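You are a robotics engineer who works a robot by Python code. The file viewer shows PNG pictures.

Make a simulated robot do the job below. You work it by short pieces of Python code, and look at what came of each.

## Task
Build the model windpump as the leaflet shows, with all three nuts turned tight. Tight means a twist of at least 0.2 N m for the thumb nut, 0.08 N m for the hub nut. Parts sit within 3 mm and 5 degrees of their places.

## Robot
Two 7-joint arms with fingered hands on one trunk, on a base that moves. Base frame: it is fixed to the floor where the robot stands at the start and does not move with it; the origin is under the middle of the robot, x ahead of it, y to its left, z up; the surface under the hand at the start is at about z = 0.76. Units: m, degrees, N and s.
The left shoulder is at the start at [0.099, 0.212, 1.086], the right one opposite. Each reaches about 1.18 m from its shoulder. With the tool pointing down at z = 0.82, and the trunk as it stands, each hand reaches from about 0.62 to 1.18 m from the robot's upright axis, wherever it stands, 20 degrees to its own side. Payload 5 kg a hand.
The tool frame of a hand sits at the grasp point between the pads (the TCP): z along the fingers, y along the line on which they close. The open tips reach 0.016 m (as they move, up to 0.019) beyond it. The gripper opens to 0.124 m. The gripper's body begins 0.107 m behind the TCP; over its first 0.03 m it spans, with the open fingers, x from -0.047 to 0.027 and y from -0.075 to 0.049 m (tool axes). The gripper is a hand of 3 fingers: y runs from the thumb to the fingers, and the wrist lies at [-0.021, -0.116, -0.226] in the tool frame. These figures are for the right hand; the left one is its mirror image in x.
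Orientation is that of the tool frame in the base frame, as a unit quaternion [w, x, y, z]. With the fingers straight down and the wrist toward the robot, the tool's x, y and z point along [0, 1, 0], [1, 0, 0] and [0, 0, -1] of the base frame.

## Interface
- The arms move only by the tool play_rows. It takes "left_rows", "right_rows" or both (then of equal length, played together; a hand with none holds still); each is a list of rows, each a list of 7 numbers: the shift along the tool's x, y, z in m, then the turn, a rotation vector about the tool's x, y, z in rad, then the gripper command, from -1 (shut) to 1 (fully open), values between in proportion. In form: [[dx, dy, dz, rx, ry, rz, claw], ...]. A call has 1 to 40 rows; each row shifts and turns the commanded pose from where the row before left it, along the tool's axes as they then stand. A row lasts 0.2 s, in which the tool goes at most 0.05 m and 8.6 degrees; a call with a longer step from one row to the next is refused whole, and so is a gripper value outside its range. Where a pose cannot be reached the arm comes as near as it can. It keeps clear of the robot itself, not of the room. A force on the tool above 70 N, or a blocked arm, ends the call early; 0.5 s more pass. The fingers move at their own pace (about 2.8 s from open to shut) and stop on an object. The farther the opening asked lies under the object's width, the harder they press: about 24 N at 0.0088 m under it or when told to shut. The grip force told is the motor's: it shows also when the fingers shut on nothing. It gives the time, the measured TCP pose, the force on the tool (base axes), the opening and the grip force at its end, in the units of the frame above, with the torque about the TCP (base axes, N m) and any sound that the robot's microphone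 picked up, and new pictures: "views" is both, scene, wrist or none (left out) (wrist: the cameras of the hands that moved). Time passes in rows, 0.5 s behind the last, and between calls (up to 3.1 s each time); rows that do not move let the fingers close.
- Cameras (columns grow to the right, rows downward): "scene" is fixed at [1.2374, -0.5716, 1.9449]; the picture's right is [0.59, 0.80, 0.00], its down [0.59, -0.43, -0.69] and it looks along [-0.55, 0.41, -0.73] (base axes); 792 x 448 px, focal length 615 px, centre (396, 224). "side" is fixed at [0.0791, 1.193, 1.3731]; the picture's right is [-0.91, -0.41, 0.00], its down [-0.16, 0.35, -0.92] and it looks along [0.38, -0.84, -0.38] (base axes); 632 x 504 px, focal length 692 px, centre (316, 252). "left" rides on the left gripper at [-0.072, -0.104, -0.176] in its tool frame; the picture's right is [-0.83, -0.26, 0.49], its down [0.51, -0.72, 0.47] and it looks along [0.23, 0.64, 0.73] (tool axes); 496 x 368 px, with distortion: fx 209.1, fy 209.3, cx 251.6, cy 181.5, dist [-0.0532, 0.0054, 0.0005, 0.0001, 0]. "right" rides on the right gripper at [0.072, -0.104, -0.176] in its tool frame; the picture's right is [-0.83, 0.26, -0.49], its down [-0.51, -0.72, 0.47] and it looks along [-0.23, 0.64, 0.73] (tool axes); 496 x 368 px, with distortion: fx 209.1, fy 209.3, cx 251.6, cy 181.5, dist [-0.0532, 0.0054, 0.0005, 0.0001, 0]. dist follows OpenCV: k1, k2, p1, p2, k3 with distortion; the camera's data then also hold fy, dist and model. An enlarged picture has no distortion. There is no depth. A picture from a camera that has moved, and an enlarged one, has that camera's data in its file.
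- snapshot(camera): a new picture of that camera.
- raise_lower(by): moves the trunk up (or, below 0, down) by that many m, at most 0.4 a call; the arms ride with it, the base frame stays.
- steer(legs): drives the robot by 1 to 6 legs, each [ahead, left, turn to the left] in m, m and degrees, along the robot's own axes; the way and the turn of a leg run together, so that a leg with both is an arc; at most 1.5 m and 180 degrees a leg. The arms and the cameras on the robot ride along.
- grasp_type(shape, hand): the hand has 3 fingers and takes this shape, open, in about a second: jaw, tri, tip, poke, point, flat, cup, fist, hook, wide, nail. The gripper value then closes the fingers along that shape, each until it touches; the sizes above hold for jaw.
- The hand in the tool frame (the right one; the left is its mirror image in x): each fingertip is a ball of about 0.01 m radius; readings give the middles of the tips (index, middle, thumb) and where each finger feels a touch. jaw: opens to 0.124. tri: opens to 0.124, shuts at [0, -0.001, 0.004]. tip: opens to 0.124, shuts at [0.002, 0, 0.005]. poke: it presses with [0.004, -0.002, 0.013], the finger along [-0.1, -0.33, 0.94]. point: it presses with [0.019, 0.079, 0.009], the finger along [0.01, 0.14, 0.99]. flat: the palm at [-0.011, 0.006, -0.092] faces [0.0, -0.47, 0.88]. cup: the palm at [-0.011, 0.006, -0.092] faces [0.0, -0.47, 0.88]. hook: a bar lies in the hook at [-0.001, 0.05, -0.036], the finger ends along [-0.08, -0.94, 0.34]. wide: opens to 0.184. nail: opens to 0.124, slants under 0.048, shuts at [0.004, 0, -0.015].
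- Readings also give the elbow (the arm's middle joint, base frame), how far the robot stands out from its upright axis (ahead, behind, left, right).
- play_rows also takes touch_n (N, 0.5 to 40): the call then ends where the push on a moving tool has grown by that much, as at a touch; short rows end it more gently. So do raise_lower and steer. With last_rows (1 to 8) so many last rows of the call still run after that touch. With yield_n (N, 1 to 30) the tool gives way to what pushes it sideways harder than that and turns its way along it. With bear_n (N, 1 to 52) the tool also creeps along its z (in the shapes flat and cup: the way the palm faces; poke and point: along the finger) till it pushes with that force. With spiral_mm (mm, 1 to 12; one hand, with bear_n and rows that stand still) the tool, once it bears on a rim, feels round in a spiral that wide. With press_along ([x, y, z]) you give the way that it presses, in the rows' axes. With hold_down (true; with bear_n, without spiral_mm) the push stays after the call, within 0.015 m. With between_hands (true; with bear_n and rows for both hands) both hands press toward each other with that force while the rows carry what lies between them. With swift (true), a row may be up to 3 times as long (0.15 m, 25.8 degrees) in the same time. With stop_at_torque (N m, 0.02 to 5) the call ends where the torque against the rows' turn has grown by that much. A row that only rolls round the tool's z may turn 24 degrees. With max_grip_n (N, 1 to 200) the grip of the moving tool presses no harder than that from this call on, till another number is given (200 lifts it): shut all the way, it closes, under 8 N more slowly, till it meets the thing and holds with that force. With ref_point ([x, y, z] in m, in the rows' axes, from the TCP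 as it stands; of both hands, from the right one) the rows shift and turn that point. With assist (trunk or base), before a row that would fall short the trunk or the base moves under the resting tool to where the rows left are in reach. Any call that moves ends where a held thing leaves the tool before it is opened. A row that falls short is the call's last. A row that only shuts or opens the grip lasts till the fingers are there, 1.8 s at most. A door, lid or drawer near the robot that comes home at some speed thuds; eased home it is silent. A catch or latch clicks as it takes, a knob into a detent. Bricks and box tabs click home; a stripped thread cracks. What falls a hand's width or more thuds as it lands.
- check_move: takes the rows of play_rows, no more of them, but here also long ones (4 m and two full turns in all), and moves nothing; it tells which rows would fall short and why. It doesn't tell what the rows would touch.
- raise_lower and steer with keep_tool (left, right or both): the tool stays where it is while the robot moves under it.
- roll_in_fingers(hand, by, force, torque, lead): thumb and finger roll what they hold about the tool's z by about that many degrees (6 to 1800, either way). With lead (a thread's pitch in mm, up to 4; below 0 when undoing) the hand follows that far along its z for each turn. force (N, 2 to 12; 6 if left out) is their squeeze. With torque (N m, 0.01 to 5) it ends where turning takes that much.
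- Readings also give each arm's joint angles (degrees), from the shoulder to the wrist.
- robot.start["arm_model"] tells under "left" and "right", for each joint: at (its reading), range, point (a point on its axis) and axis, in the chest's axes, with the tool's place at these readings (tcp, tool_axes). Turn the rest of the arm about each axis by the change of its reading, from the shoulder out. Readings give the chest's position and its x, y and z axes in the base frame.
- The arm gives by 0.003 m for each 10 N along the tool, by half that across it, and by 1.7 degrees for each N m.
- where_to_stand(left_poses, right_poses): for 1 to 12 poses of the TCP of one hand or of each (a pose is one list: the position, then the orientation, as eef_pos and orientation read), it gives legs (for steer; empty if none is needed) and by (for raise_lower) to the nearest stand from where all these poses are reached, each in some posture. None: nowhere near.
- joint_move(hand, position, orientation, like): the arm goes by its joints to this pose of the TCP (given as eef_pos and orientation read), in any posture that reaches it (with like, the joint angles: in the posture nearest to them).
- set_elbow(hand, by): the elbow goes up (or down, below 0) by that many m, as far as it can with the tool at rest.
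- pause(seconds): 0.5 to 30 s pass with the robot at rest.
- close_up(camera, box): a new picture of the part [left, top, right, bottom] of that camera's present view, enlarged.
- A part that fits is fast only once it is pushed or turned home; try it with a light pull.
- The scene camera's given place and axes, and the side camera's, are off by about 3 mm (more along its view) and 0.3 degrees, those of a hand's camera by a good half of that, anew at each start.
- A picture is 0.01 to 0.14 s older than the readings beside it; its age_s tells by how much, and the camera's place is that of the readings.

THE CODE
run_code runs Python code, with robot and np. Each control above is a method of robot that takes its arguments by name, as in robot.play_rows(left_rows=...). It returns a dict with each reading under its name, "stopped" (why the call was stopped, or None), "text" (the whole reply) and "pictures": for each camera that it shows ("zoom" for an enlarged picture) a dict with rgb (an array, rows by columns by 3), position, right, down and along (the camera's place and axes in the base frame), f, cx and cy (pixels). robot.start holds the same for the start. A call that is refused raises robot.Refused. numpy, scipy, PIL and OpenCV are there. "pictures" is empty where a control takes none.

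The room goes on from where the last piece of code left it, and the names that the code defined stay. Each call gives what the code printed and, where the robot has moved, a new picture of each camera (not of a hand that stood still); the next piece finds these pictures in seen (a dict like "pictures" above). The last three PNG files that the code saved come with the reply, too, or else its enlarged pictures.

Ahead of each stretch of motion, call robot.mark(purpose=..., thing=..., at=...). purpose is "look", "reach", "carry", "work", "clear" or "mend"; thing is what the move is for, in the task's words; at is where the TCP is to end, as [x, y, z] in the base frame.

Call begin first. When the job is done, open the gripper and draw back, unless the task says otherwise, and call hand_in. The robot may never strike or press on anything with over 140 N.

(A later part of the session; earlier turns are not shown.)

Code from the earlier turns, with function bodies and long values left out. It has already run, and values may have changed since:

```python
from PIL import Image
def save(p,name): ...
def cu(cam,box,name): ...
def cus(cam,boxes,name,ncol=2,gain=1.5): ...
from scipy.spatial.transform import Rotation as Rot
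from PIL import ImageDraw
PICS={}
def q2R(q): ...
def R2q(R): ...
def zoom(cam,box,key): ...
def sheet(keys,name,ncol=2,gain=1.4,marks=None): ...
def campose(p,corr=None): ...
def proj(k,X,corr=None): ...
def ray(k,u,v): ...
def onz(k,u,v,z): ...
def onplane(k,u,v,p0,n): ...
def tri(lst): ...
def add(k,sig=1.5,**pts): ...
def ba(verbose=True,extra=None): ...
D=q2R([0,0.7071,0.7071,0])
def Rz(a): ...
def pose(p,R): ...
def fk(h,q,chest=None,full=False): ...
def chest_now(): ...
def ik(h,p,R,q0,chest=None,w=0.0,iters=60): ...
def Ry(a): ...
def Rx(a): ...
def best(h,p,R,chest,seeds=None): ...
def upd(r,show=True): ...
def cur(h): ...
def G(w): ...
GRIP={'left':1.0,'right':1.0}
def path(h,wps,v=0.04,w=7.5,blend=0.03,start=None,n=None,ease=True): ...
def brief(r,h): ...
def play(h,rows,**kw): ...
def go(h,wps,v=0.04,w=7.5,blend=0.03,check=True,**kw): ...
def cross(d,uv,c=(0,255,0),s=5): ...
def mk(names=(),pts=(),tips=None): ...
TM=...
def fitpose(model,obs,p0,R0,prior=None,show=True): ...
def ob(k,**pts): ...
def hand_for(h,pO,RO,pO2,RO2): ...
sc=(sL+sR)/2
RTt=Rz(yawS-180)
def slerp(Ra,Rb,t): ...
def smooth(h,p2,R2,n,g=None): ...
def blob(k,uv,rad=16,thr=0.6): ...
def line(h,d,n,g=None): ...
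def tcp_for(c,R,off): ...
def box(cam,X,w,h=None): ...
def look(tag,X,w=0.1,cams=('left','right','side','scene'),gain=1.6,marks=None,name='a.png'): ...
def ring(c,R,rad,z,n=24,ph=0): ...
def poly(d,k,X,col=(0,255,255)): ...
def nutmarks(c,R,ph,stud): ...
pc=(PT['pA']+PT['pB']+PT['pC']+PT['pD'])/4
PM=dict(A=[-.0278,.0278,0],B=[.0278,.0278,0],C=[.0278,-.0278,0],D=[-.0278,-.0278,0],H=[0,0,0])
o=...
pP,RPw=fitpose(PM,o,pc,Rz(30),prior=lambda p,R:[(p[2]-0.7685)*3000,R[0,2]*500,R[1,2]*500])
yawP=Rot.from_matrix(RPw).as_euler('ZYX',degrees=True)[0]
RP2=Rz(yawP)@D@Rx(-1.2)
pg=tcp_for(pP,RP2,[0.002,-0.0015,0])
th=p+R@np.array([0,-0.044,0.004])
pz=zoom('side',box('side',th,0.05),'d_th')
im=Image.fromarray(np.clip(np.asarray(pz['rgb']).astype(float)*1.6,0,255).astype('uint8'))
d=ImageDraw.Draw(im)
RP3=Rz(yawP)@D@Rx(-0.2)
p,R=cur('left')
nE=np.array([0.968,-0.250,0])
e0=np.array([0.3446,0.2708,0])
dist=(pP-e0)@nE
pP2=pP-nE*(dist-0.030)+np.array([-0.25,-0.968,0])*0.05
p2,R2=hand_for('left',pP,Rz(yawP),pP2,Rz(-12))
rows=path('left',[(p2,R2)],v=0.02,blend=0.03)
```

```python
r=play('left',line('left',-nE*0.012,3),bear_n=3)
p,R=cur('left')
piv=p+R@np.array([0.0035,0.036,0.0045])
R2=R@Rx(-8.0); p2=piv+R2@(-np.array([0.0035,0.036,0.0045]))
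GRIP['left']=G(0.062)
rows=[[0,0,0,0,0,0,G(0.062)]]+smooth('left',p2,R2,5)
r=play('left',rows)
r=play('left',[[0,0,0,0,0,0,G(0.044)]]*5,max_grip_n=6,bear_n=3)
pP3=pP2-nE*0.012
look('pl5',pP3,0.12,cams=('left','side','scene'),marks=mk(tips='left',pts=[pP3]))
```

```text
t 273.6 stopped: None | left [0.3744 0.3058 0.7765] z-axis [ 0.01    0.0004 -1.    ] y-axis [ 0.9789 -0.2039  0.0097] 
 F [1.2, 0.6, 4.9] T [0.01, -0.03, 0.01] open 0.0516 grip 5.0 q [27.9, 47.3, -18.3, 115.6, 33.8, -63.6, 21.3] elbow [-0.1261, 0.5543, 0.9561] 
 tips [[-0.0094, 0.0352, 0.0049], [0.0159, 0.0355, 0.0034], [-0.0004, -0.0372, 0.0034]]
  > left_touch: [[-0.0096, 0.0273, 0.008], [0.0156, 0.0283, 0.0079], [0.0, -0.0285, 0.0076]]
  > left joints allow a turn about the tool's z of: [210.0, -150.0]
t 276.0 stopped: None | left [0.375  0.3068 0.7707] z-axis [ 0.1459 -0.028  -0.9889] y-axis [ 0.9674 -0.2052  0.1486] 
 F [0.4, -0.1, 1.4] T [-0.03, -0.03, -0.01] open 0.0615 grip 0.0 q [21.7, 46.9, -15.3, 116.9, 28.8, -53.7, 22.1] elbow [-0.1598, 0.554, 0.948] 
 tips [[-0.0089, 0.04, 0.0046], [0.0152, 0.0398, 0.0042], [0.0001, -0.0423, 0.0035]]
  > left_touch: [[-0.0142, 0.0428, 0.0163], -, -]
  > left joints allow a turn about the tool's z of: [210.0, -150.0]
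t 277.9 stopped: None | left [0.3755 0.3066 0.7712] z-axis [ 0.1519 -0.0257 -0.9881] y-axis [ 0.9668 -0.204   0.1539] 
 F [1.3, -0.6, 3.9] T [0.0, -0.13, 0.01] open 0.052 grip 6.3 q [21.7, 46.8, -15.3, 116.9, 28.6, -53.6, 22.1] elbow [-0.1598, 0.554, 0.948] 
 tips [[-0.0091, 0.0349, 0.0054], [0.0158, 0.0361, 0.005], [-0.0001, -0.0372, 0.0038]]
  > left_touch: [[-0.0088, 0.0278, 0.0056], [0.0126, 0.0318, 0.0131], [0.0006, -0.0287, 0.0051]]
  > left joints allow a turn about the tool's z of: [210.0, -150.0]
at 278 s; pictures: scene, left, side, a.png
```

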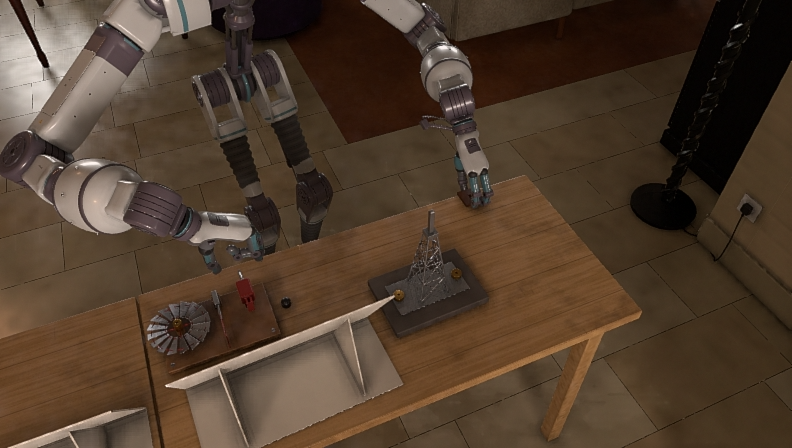

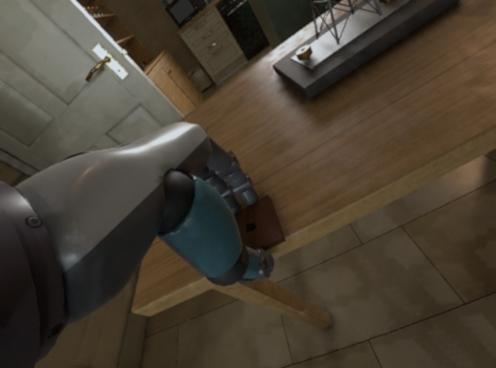

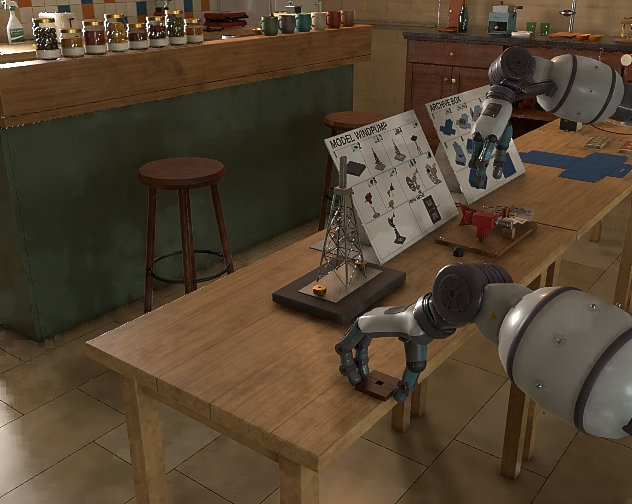

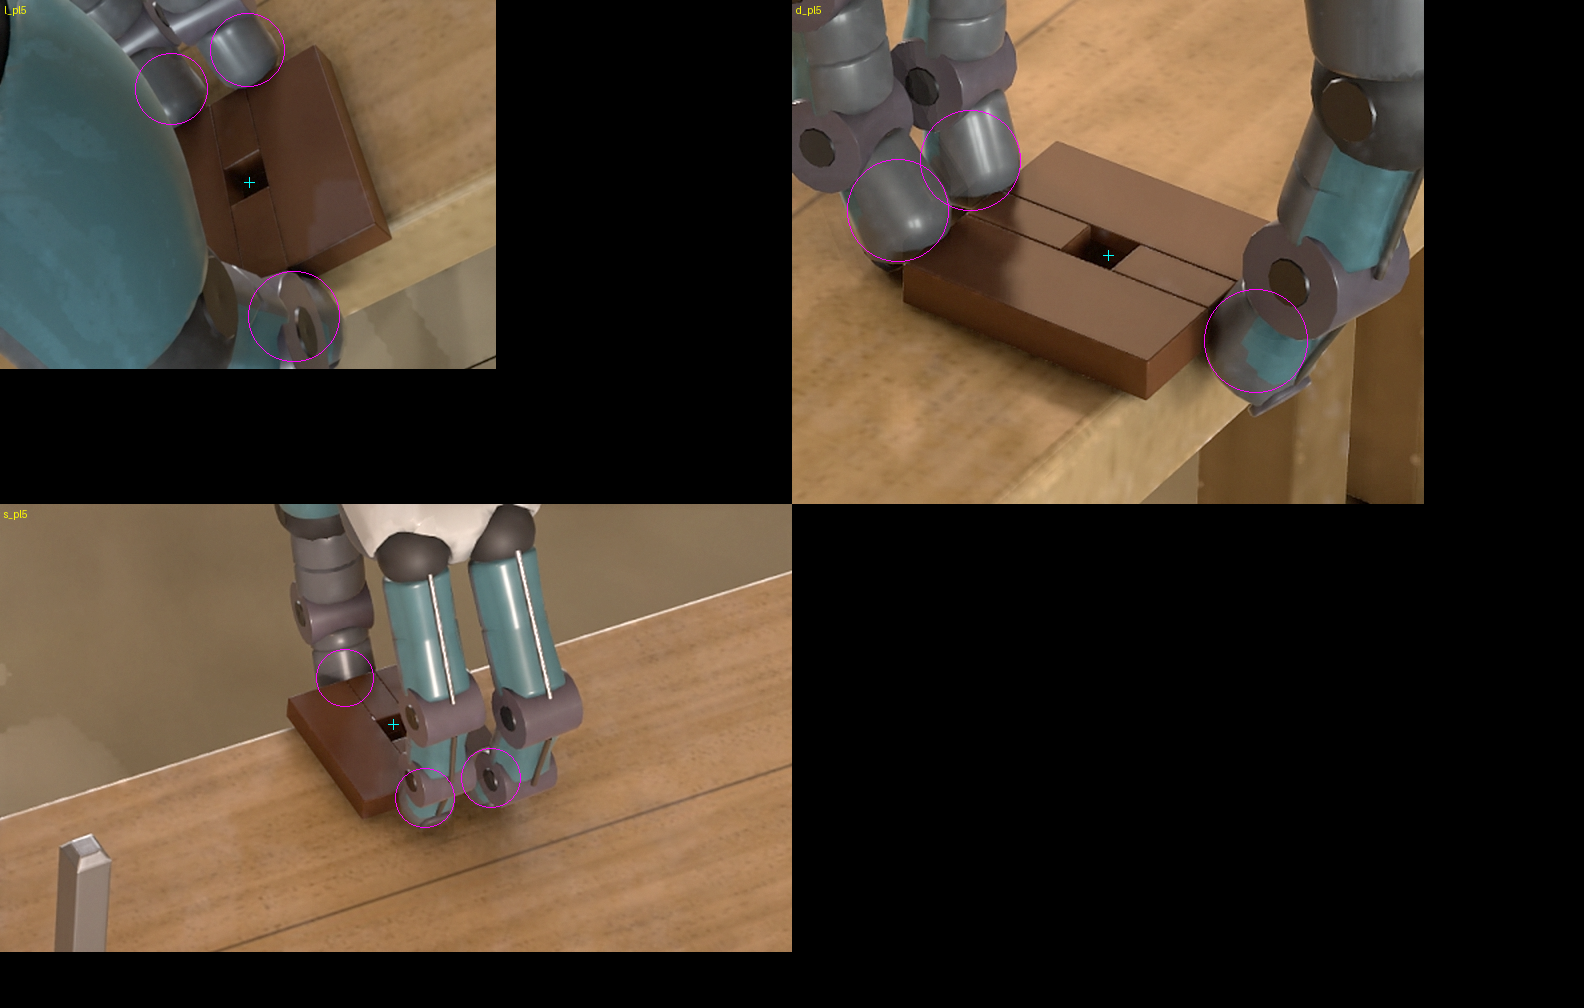

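```python
robot.mark(purpose='carry',thing='platform',at=[0.563,0.010,0.995])
r=play('left',line('left',[0,0,0.016],4)+line('left',nE*0.012+[0,0,0.012],2))
p,R=cur('left')
look('pl6',p,0.12,cams=('left','side','scene'),marks=mk(tips='left'))
```

```text
t 279.6 stopped: None | left [0.384  0.3028 0.7992] z-axis [ 0.1431 -0.0278 -0.9893] y-axis [ 0.9678 -0.2052  0.1458] 
 F [-0.5, -0.3, 0.5] T [-0.01, 0.01, -0.03] open 0.0519 grip 5.4 q [24.6, 47.3, -15.3, 118.1, 30.4, -57.1, 22.3] elbow [-0.147, 0.5582, 0.9526] 
 tips [[-0.0091, 0.0349, 0.0054], [0.0158, 0.0361, 0.005], [-0.0001, -0.0372, 0.0038]]
  > left_touch: [[-0.0088, 0.0275, 0.0048], [0.0157, 0.0279, 0.0063], [-0.0007, -0.0293, 0.0051]]
  > left joints allow a turn about the tool's z of: [210.0, -150.0]
at 280 s; pictures: scene, left, side, a.png
```

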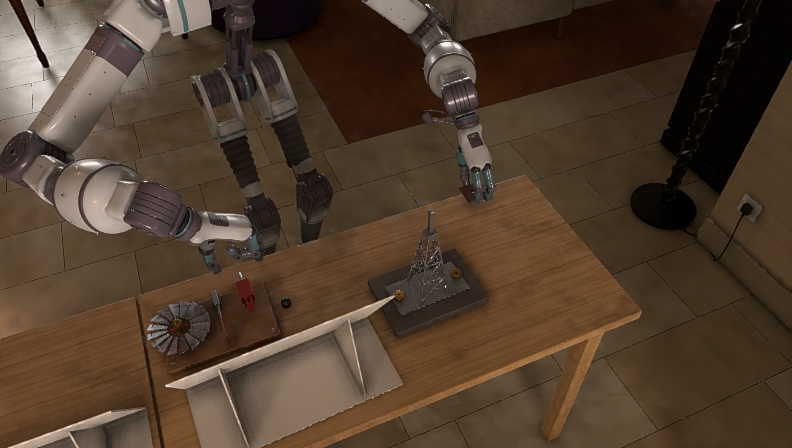

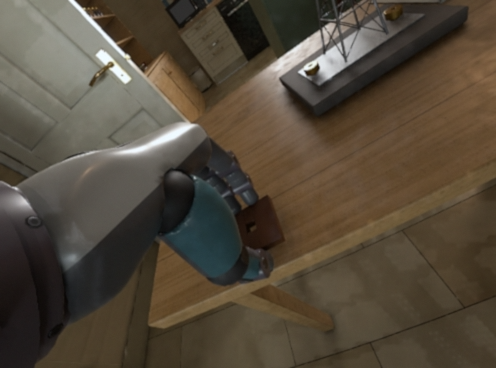

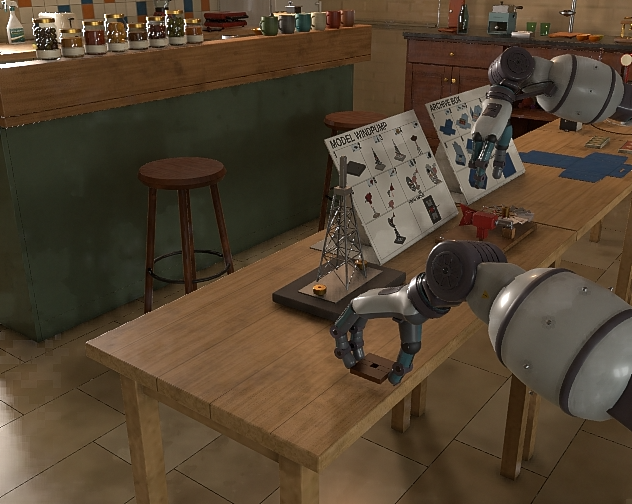

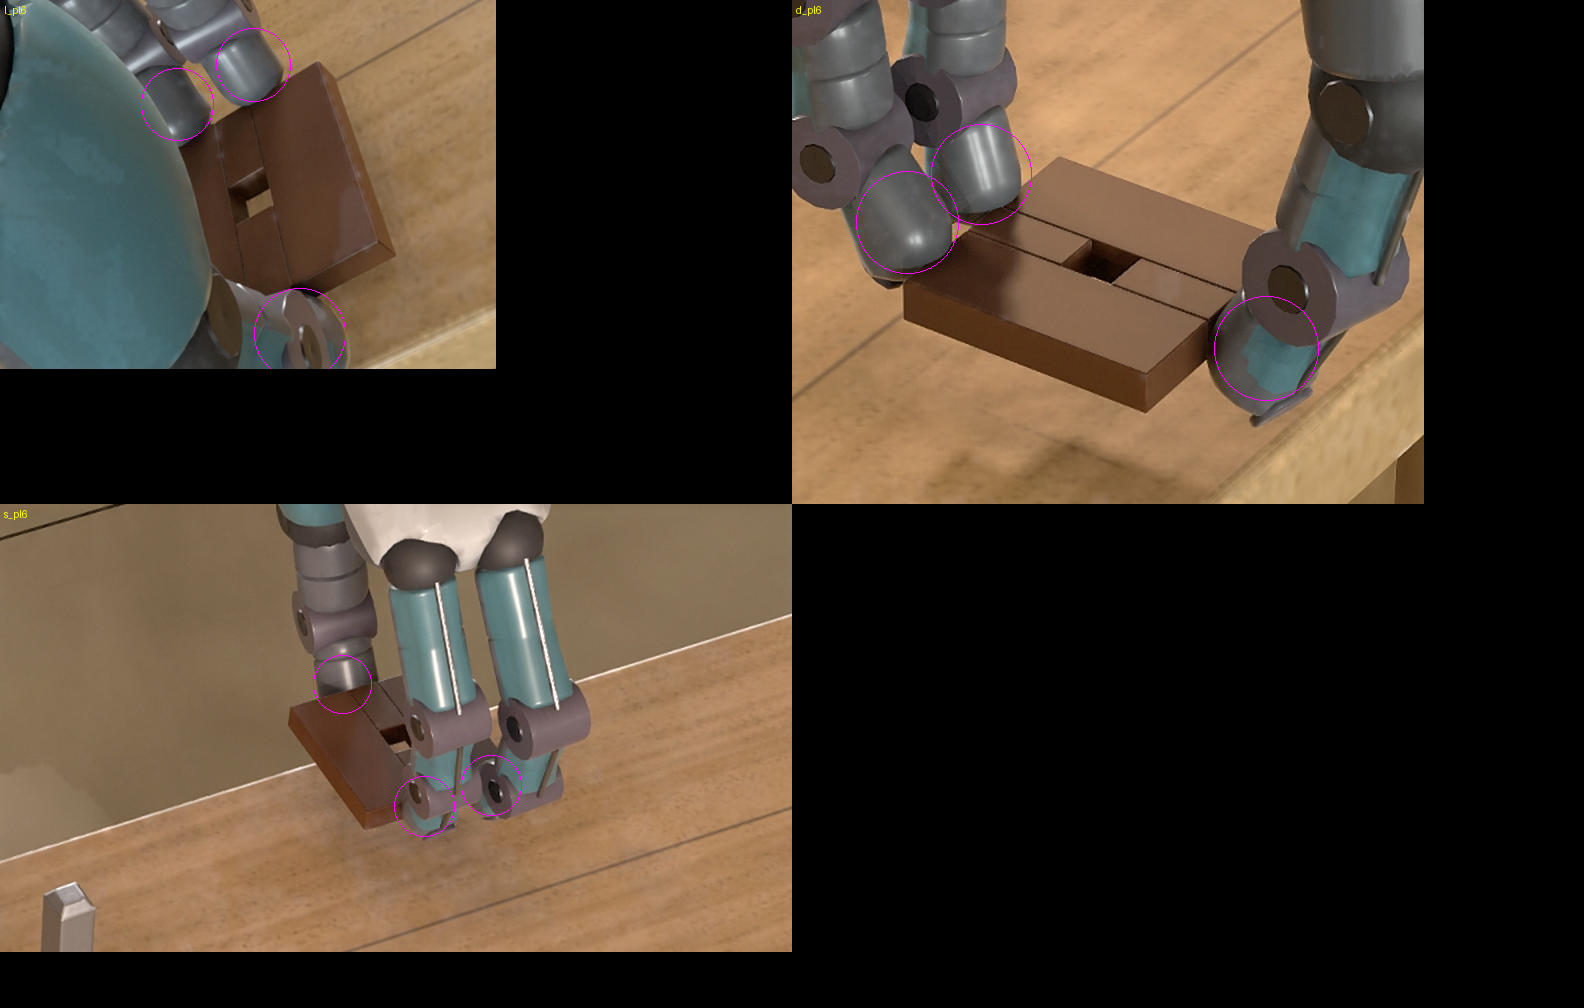

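```python
T=-0.0085
PM.update({k+'b':[v[0],v[1],T] for k,v in list(PM.items()) if len(k)==1})
o=ob('d_pl6',A=(354,372),Ab=(354,412),B=(112,283),Bb=(112,318),C=(267,157),H=(309.5,260.5))+ob('s_pl6',D=(291,204),C=(368,308),Cb=(367,325))+ob('l_pl6',C=(319,62),D=(379,240),Db=(396,254))
pP,RPw=fitpose(PM,o,p,Rz(-12))
ptop=np.array([sc[0],sc[1],1.043])
look('post',ptop-[0,0,0.035],0.1,cams=('side','scene'),name='a.png')
zoom('scene',[380,240,480,320],'s_tw'); zoom('side',[290,235,400,320],'d_tw'); sheet(['s_tw','d_tw'],'b.png')
```

```text
pos [0.3845 0.3046 0.7965] ypr [-12.4259   0.1574  -0.205 ] zaxis [0.0035 0.0029 1.    ] 
res [ 1.6  1.8  0.3  0.1  0.1 -3.  -0.5 -0.5  0.4  3.9  0.5  3.3 -1.6 -1.6 -0.9 -0.3 -2.2  0.9 -1.3 -3.7 -1.9 -2.3 -1.9 -0.7]
at 280 s; pictures: a.png, b.png
```

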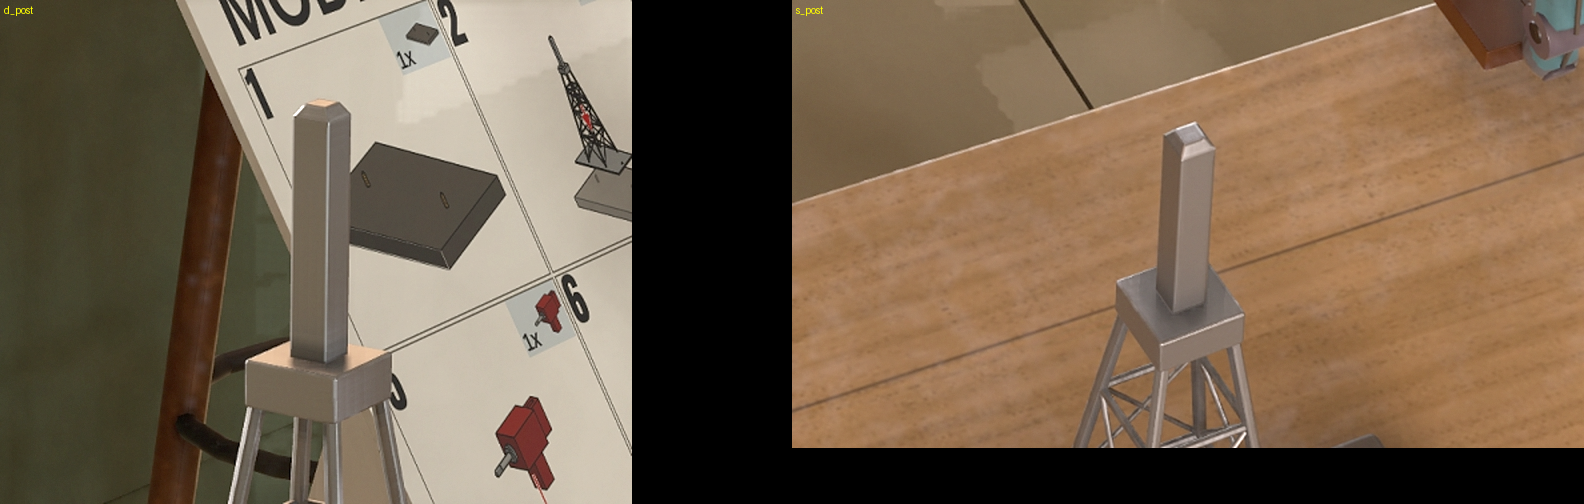

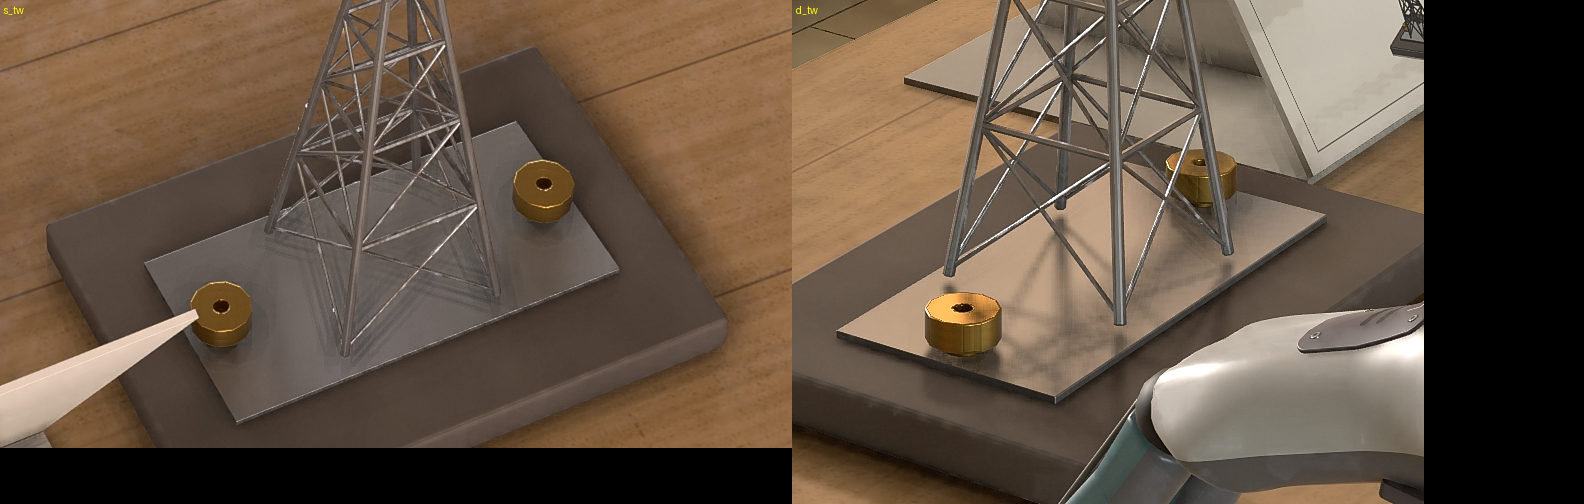

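```python
o=ob('s_tw',tFR=(145,262),tFL=(239,420),tNL=(619,269),tNR=(517,122))+ob('d_tw',tNL=(44,331),tNR=(264,397),tFR=(534,214))+ob('d_post',ttop=(321.5,102.5))+ob('s_post',ttop=(397.5,131))
pTw,RTw=fitpose(TM,o,np.array([sc[0],sc[1],0.785]),RTt)
ptop=tri([('d_post',321.5,102.5),('s_post',397.5,131)]); print(ptop, tri([('d_post',319,354),('s_post',390,296)]))
yawA=Rot.from_matrix(RTw).as_euler('ZYX',degrees=True)[0]+90; print(yawA)
p,R=cur('left')
p2,R2=hand_for('left',pP,RPw,ptop+[0,0,0.0085+0.010],Rz(yawA))
r=go('left',[(np.array([0.44,0.25,0.98]),R2),(p2+[-0.02,0.07,0.025],R2),(p2+[0,0,0.02],R2),(p2,R2)],v=0.028,blend=0.03)
look('pl7',ptop+[0,0,0.005],0.11,cams=('left','side','scene'),marks=mk(pts=[ptop]))
```

```text
pos [0.5624 0.0094 0.7854] ypr [-100.4114   -0.0487   -0.0088] zaxis [0.0003 0.0008 1.    ] 
res [ 0.1  0.6 -1.5  0.   0.2 -1.6 -0.9 -0.9  0.9 -1.6 -1.3 -1.1 -0.7  0.1  1.2  1.7  2.   1. ]
[0.5626 0.0092 1.0441] [0.5628 0.0091 0.9822]
-10.411436610482482
t 284.2 stopped: None | left [0.5636 0.0081 1.0636] z-axis [ 0.1481 -0.0211 -0.9887] y-axis [ 0.9744 -0.1679  0.1496] 
 F [0.3, -0.6, -0.1] T [0.03, -0.02, -0.03] open 0.0519 grip 5.9 q [73.6, 16.7, -37.5, 102.7, 21.8, -92.2, 32.9] elbow [0.1852, 0.3297, 1.0121] 
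 tips [[-0.0091, 0.0349, 0.0054], [0.0158, 0.0361, 0.005], [-0.0001, -0.0372, 0.0038]]
  > left_touch: [[-0.0092, 0.0276, 0.0062], [0.0164, 0.028, 0.0068], [0.0, -0.0297, 0.0052]]
  > left joints allow a turn about the tool's z of: [210.0, -50.0]
at 284 s; pictures: scene, left, side, a.png
```

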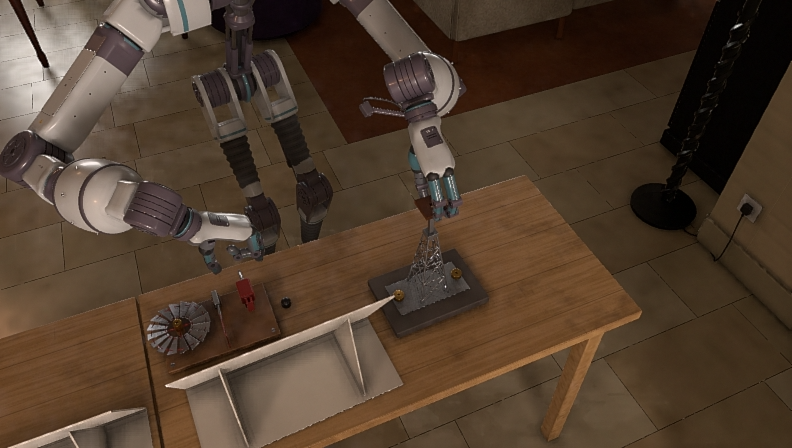

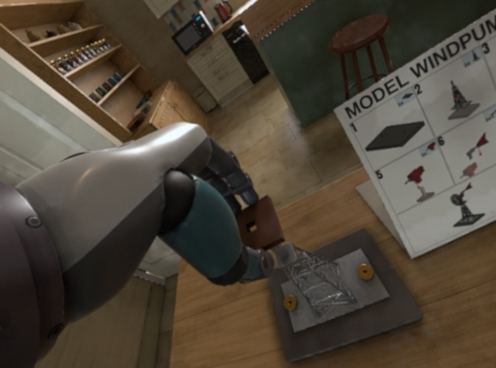

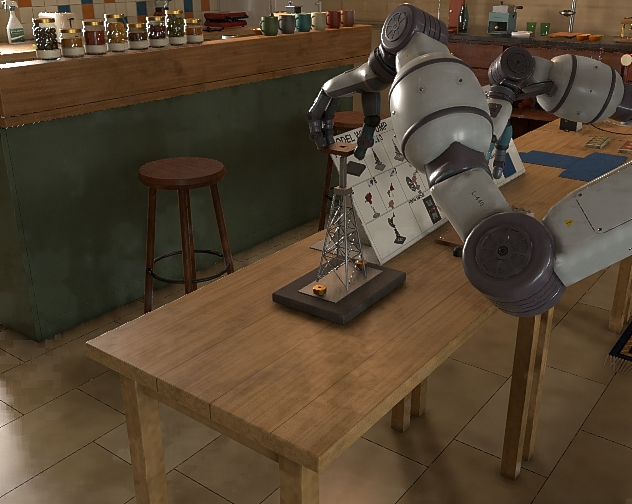

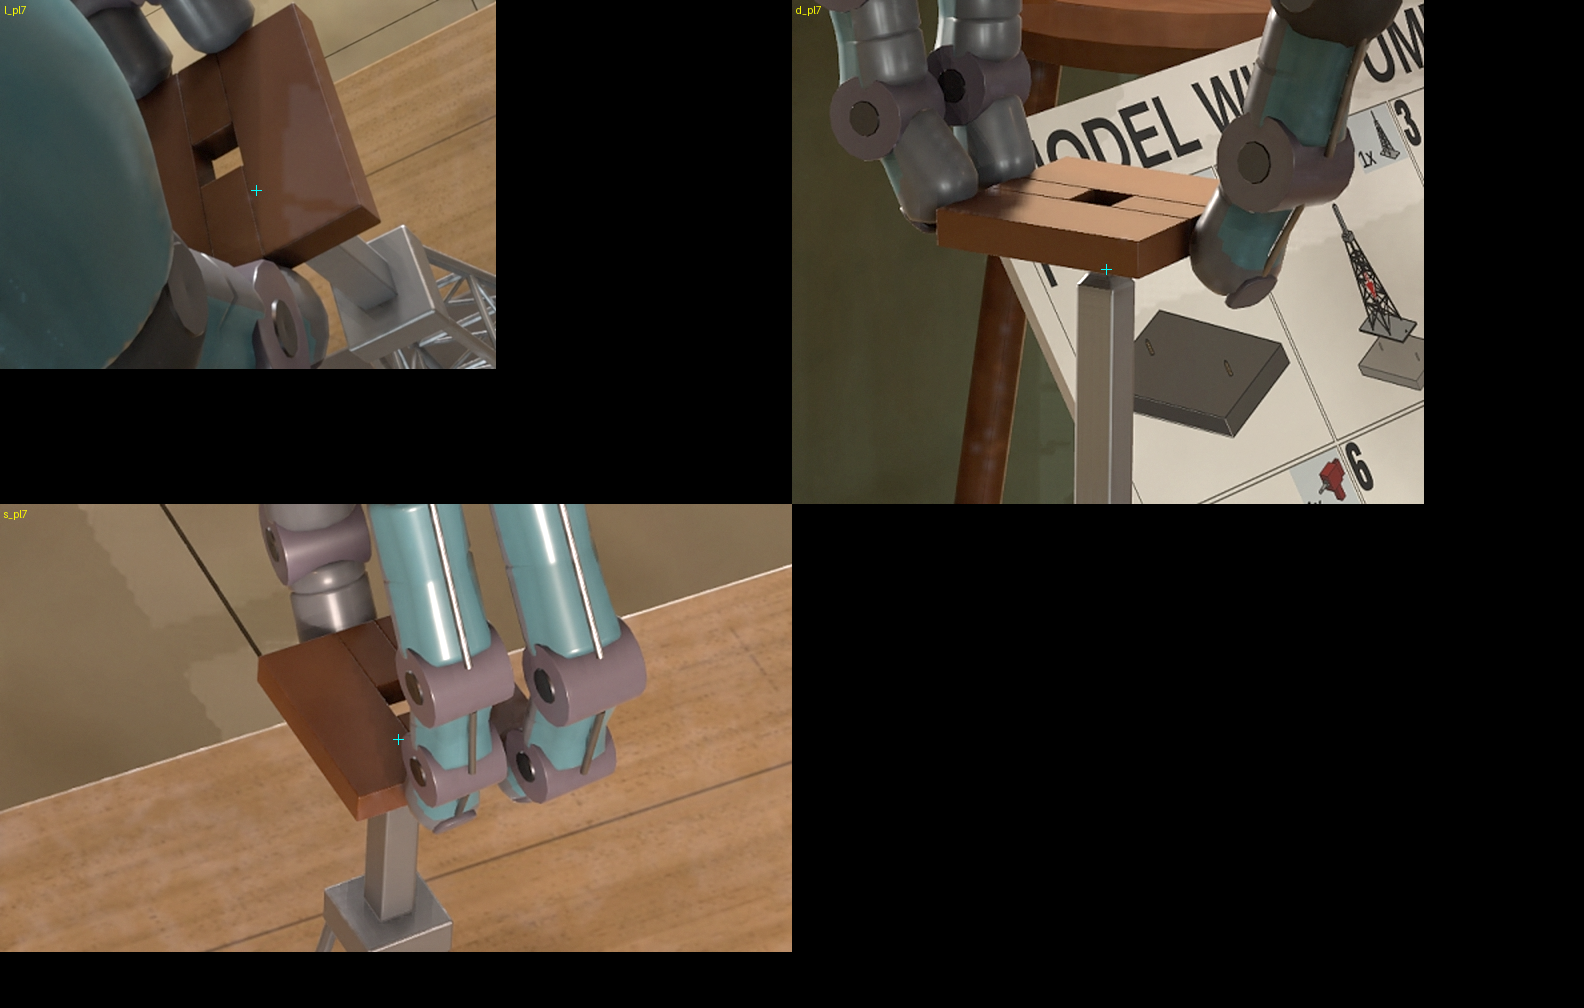

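```python
o=ob('d_pl7',A=(346,240),Ab=(346,278),B=(145,209),Bb=(145,245),C=(275,156),H=(310,197))+ob('s_pl7',D=(260,152),C=(358,294),Cb=(358,317),Db=(258,176))
pP,RPw=fitpose(PM,o,ptop+[0,0,0.018],Rz(yawA)); print((pP-ptop)*1000)
o2=o+ob('l_pl7',C=(294,4),D=(363,204),Db=(381,221),H=(218,154))
a,b=fitpose(PM,o2,ptop+[0,0,0.018],Rz(yawA)); print((a-ptop)*1000)
print(proj('l_pl7',pTw+RTw@np.array(TM['kFR'])),proj('l_pl7',pTw+RTw@np.array(TM['kNR'])),proj('l_pl7',pTw+RTw@np.array(TM['kFL'])))
```

```text
pos [0.564  0.0096 1.0615] ypr [-10.5302   0.3844  -1.7283] zaxis [0.0121 0.0284 0.9995] 
res [-0.3  1.  -0.1 -0.8 -0.3 -0.   0.5 -0.6  0.5  0.1 -0.4  0.4 -0.7 -0.2  1.5 -0.1 -0.6  0.6 -0.3 -0.4]
[ 1.4488  0.3499 17.3305]
pos [0.564  0.0092 1.0612] ypr [-10.4298   0.1565  -1.4719] zaxis [0.0073 0.0248 0.9997] 
res [ 1.   1.5  1.  -0.3  0.7 -0.4  1.3 -0.9  1.1  0.7  0.6  1.  -2.3  1.8  0.2  1.2 -1.7  1.9 -1.8  1.6 -0.9 -1.7 -4.3  0.4 -2.2  0.7 -2.4 -0.6]
[ 1.3821 -0.0804 17.1046]
[430.3732 313.0067] [346.2402 351.782 ] [400.369  228.5763]
at 284 s; pictures: none, as the robot has not moved
```

```python
p2,R2=hand_for('left',pP,RPw,ptop+[0,0,0.0085+0.002],Rz(yawA))
rows=smooth('left',p2,R2,3); s=R2.T@np.array([0,0,-0.002]); rows+=[[float(s[0]),float(s[1]),float(s[2]),0,0,0,GRIP['left']]]*8
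r=play('left',rows,touch_n=3)
look('pl8',ptop+[0,0,-0.005],0.11,cams=('left','side','scene'),marks=mk(pts=[ptop]))
```

```text
t 286.8 stopped: None | left [0.5627 0.0069 1.0409] z-axis [ 0.1603  0.0045 -0.9871] y-axis [ 0.9723 -0.1728  0.1571] 
 F [0.3, 1.1, -0.3] T [0.01, 0.0, -0.02] open 0.0519 grip 5.9 q [72.0, 17.1, -38.9, 103.0, 19.6, -90.7, 32.9] elbow [0.18, 0.3319, 1.0014] 
 tips [[-0.0091, 0.0349, 0.0054], [0.0158, 0.0361, 0.005], [-0.0002, -0.0369, 0.0044]]
  > left_touch: [[-0.0088, 0.027, 0.0062], [0.016, 0.0279, 0.0063], [0.0002, -0.0286, 0.0047]]
  > left joints allow a turn about the tool's z of: [210.0, -50.0]
at 287 s; pictures: scene, left, side, a.png
```

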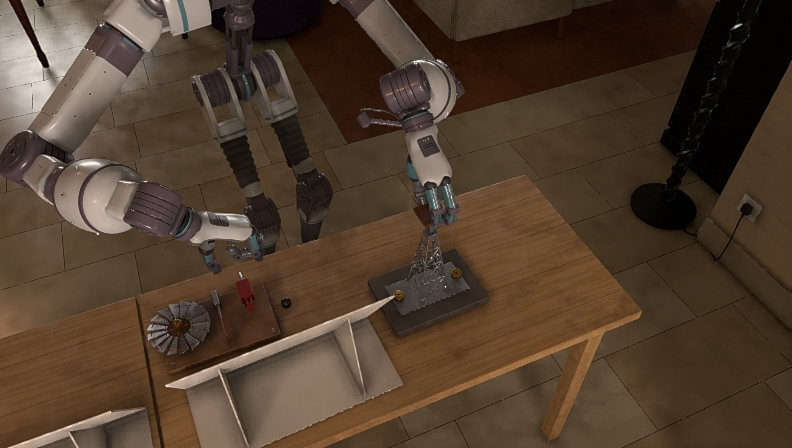

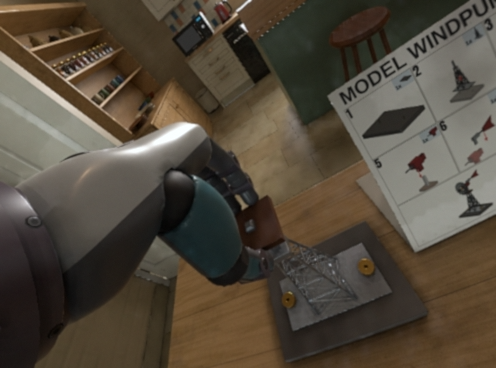

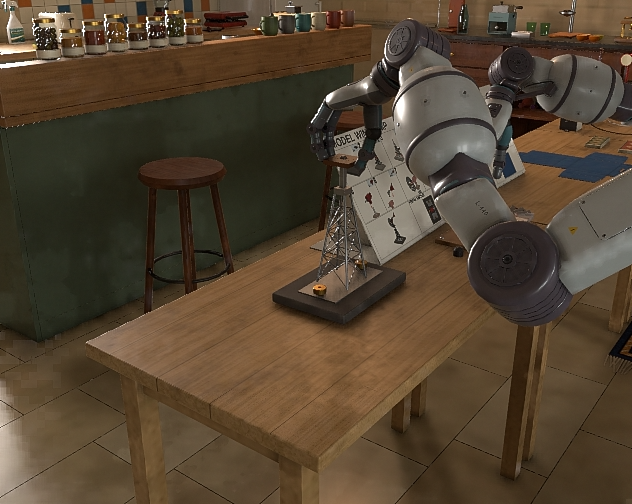

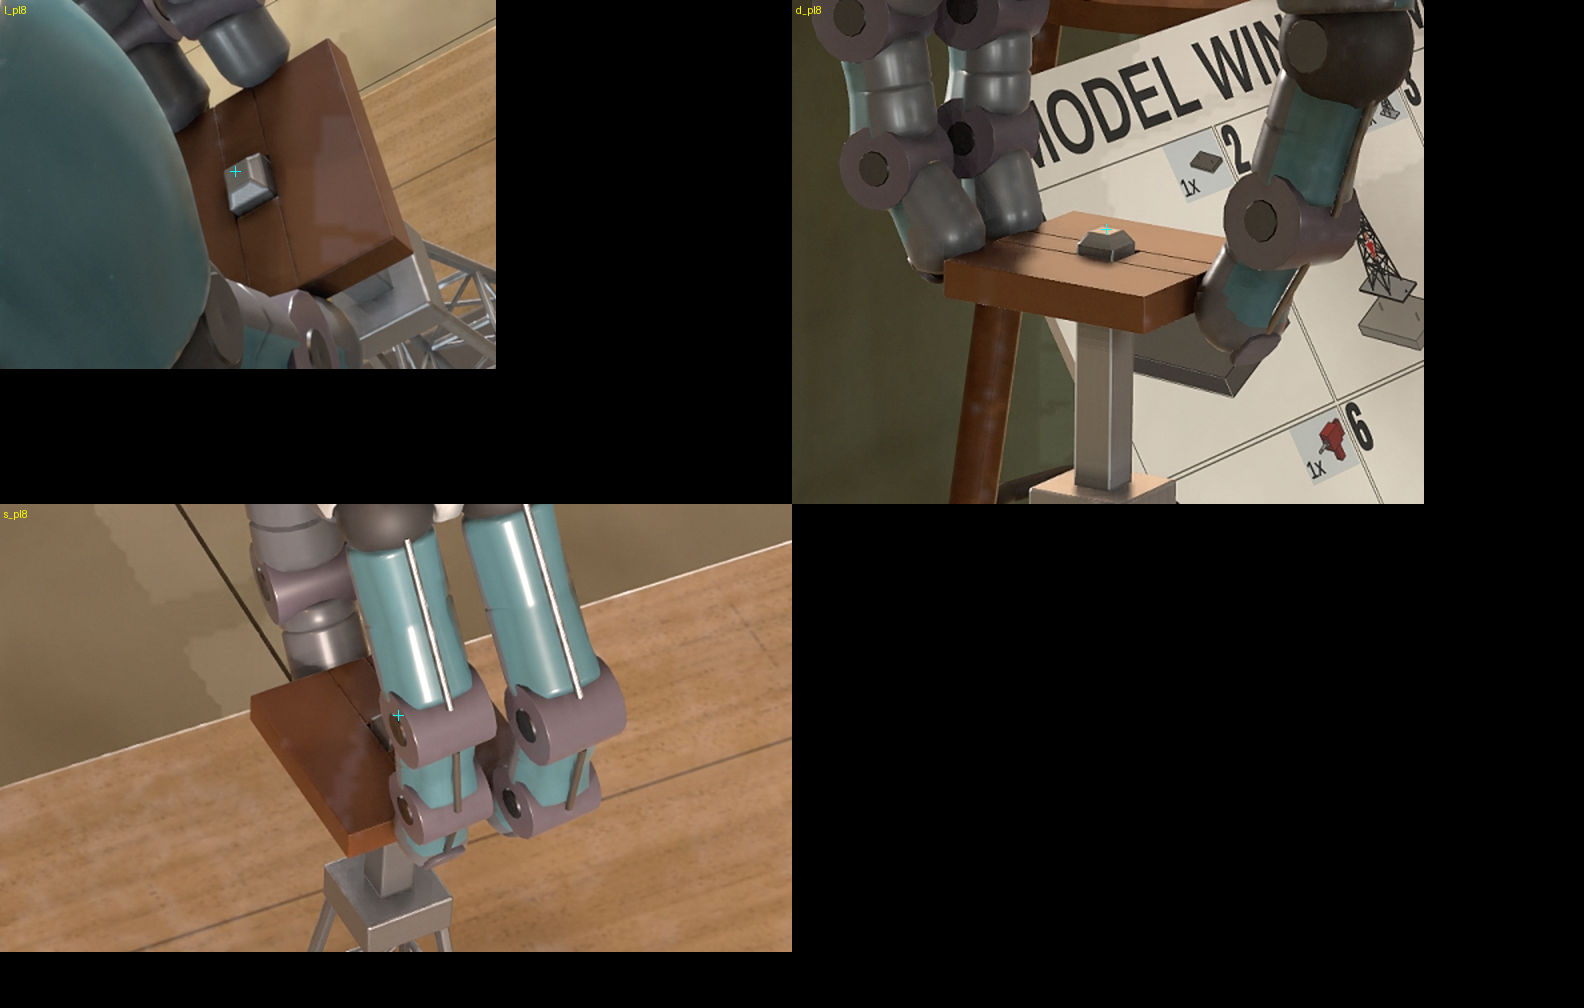

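```python
r=play('left',line('left',[0,0,-0.042],9)+line('left',[0,0,-0.010],7),touch_n=3)
look('pl9',ptop+[0,0,-0.045],0.12,cams=('left','side'),marks=mk(pts=[ptop]))
```

```text
t 290.6 stopped: stopped in row 16 (left hand): the force on the tool changed by as much as was asked; the commanded pose now lies on the row's line, as far along as the tool got | left [0.5645 0.0075 0.9921] z-axis [ 0.1603  0.0045 -0.9871] y-axis [ 0.9723 -0.1728  0.1571] 
 F [-0.5, 0.0, 1.6] T [0.0, 0.05, -0.02] open 0.052 grip 5.5 q [68.4, 17.6, -39.8, 102.0, 17.5, -86.5, 33.1] elbow [0.1625, 0.3351, 0.9781] 
 tips [[-0.0091, 0.0349, 0.0054], [0.016, 0.0352, 0.0046], [-0.0002, -0.0369, 0.0044]]
  > left_touch: [[-0.0095, 0.0272, 0.0053], [0.0155, 0.0272, 0.0061], [0.0001, -0.0288, 0.0053]]
  > left joints allow a turn about the tool's z of: [210.0, -90.0]
  > stopped in row 16 (left hand): the force on the tool changed by as much as was asked; the commanded pose now lies on the row's line, as far along as the tool got
at 291 s; pictures: scene, left, side, a.png
```

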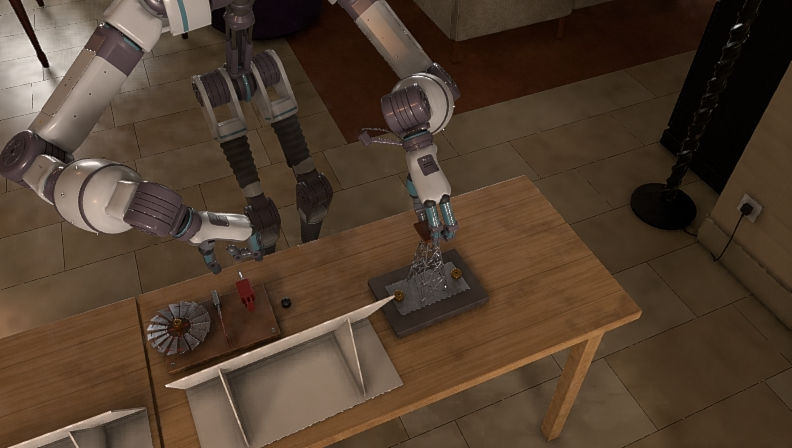

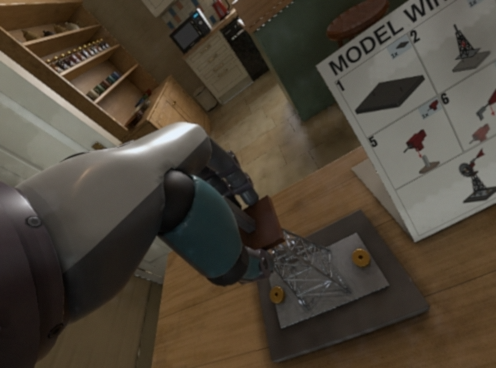

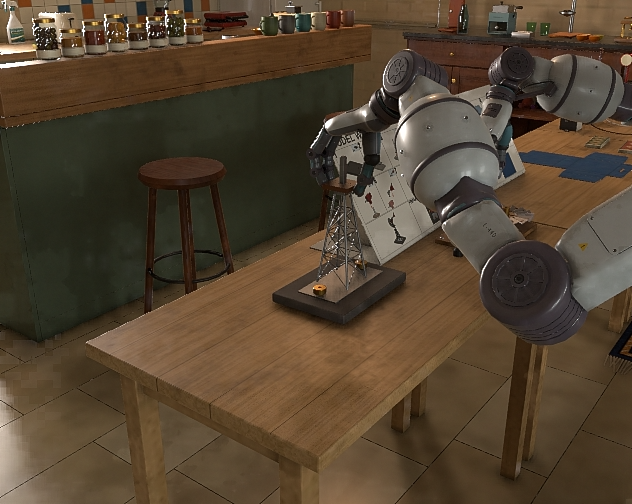

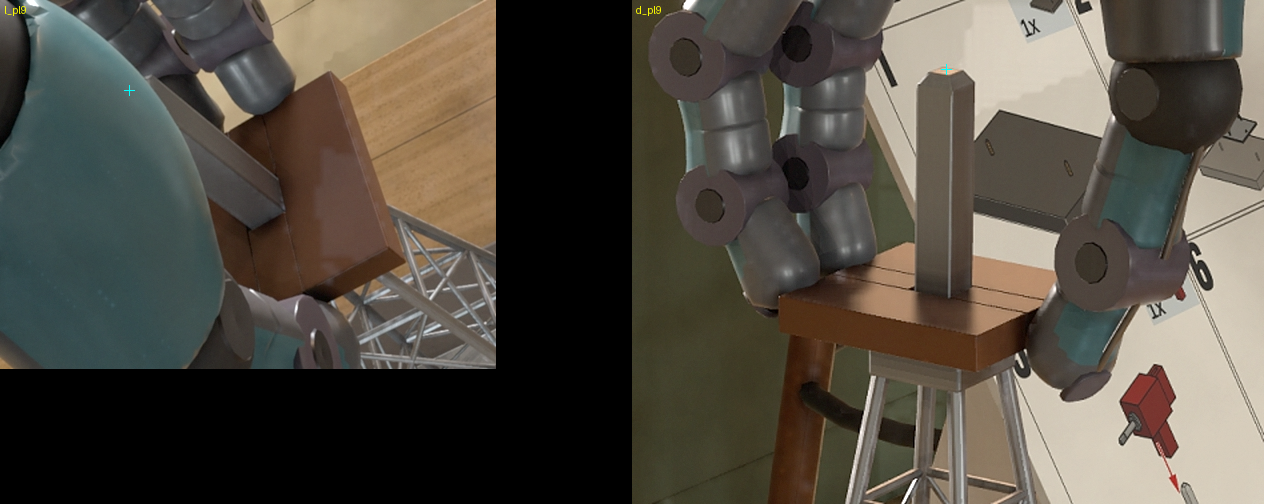

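```python
p,R=cur('left'); park=np.array([0.46,0.42,0.87])
robot.mark(purpose='clear',thing='platform',at=park.tolist())
GRIP['left']=G(0.085)
rows=[[0,0,0,0,0,0,G(0.085)]]+path('left',[(p+Rz(yawA)@np.array([0,0.10,0.012]),R),(park,Rz(-25)@D)],v=0.035,blend=0.03)
print(robot.check_move(left_rows=rows)['text'])
r=play('left',rows)
look('pl10',ptop+[0,0,-0.045],0.12,cams=('side','scene'),name='b.png')
hc=np.array([0.345,-0.35,0.82])
look('hd',hc,0.15,cams=('side','scene','right'),gain=1.9)
```

```text
every row is in reach
left fingertips at the last pose, as now bent (base frame): [[0.487, 0.398, 0.866], [0.497, 0.421, 0.866], [0.424, 0.437, 0.867]]
t 295.4 stopped: None | left [0.4601 0.4226 0.8709] z-axis [ 0.0034  0.0022 -1.    ] y-axis [ 0.907  -0.4212  0.0022] 
 F [0.1, 0.1, -0.2] T [-0.02, 0.05, -0.05] open 0.0847 grip 0.1 q [42.6, 55.1, -16.8, 100.1, 62.8, -64.1, -7.3] elbow [-0.0619, 0.5993, 1.0268] 
 tips [[-0.0096, 0.0519, 0.0045], [0.0154, 0.0518, 0.0053], [-0.0002, -0.0529, 0.0042]]
  > left joints allow a turn about the tool's z of: [170.0, -100.0]
at 295 s; pictures: scene, left, side, b.png, a.png
```

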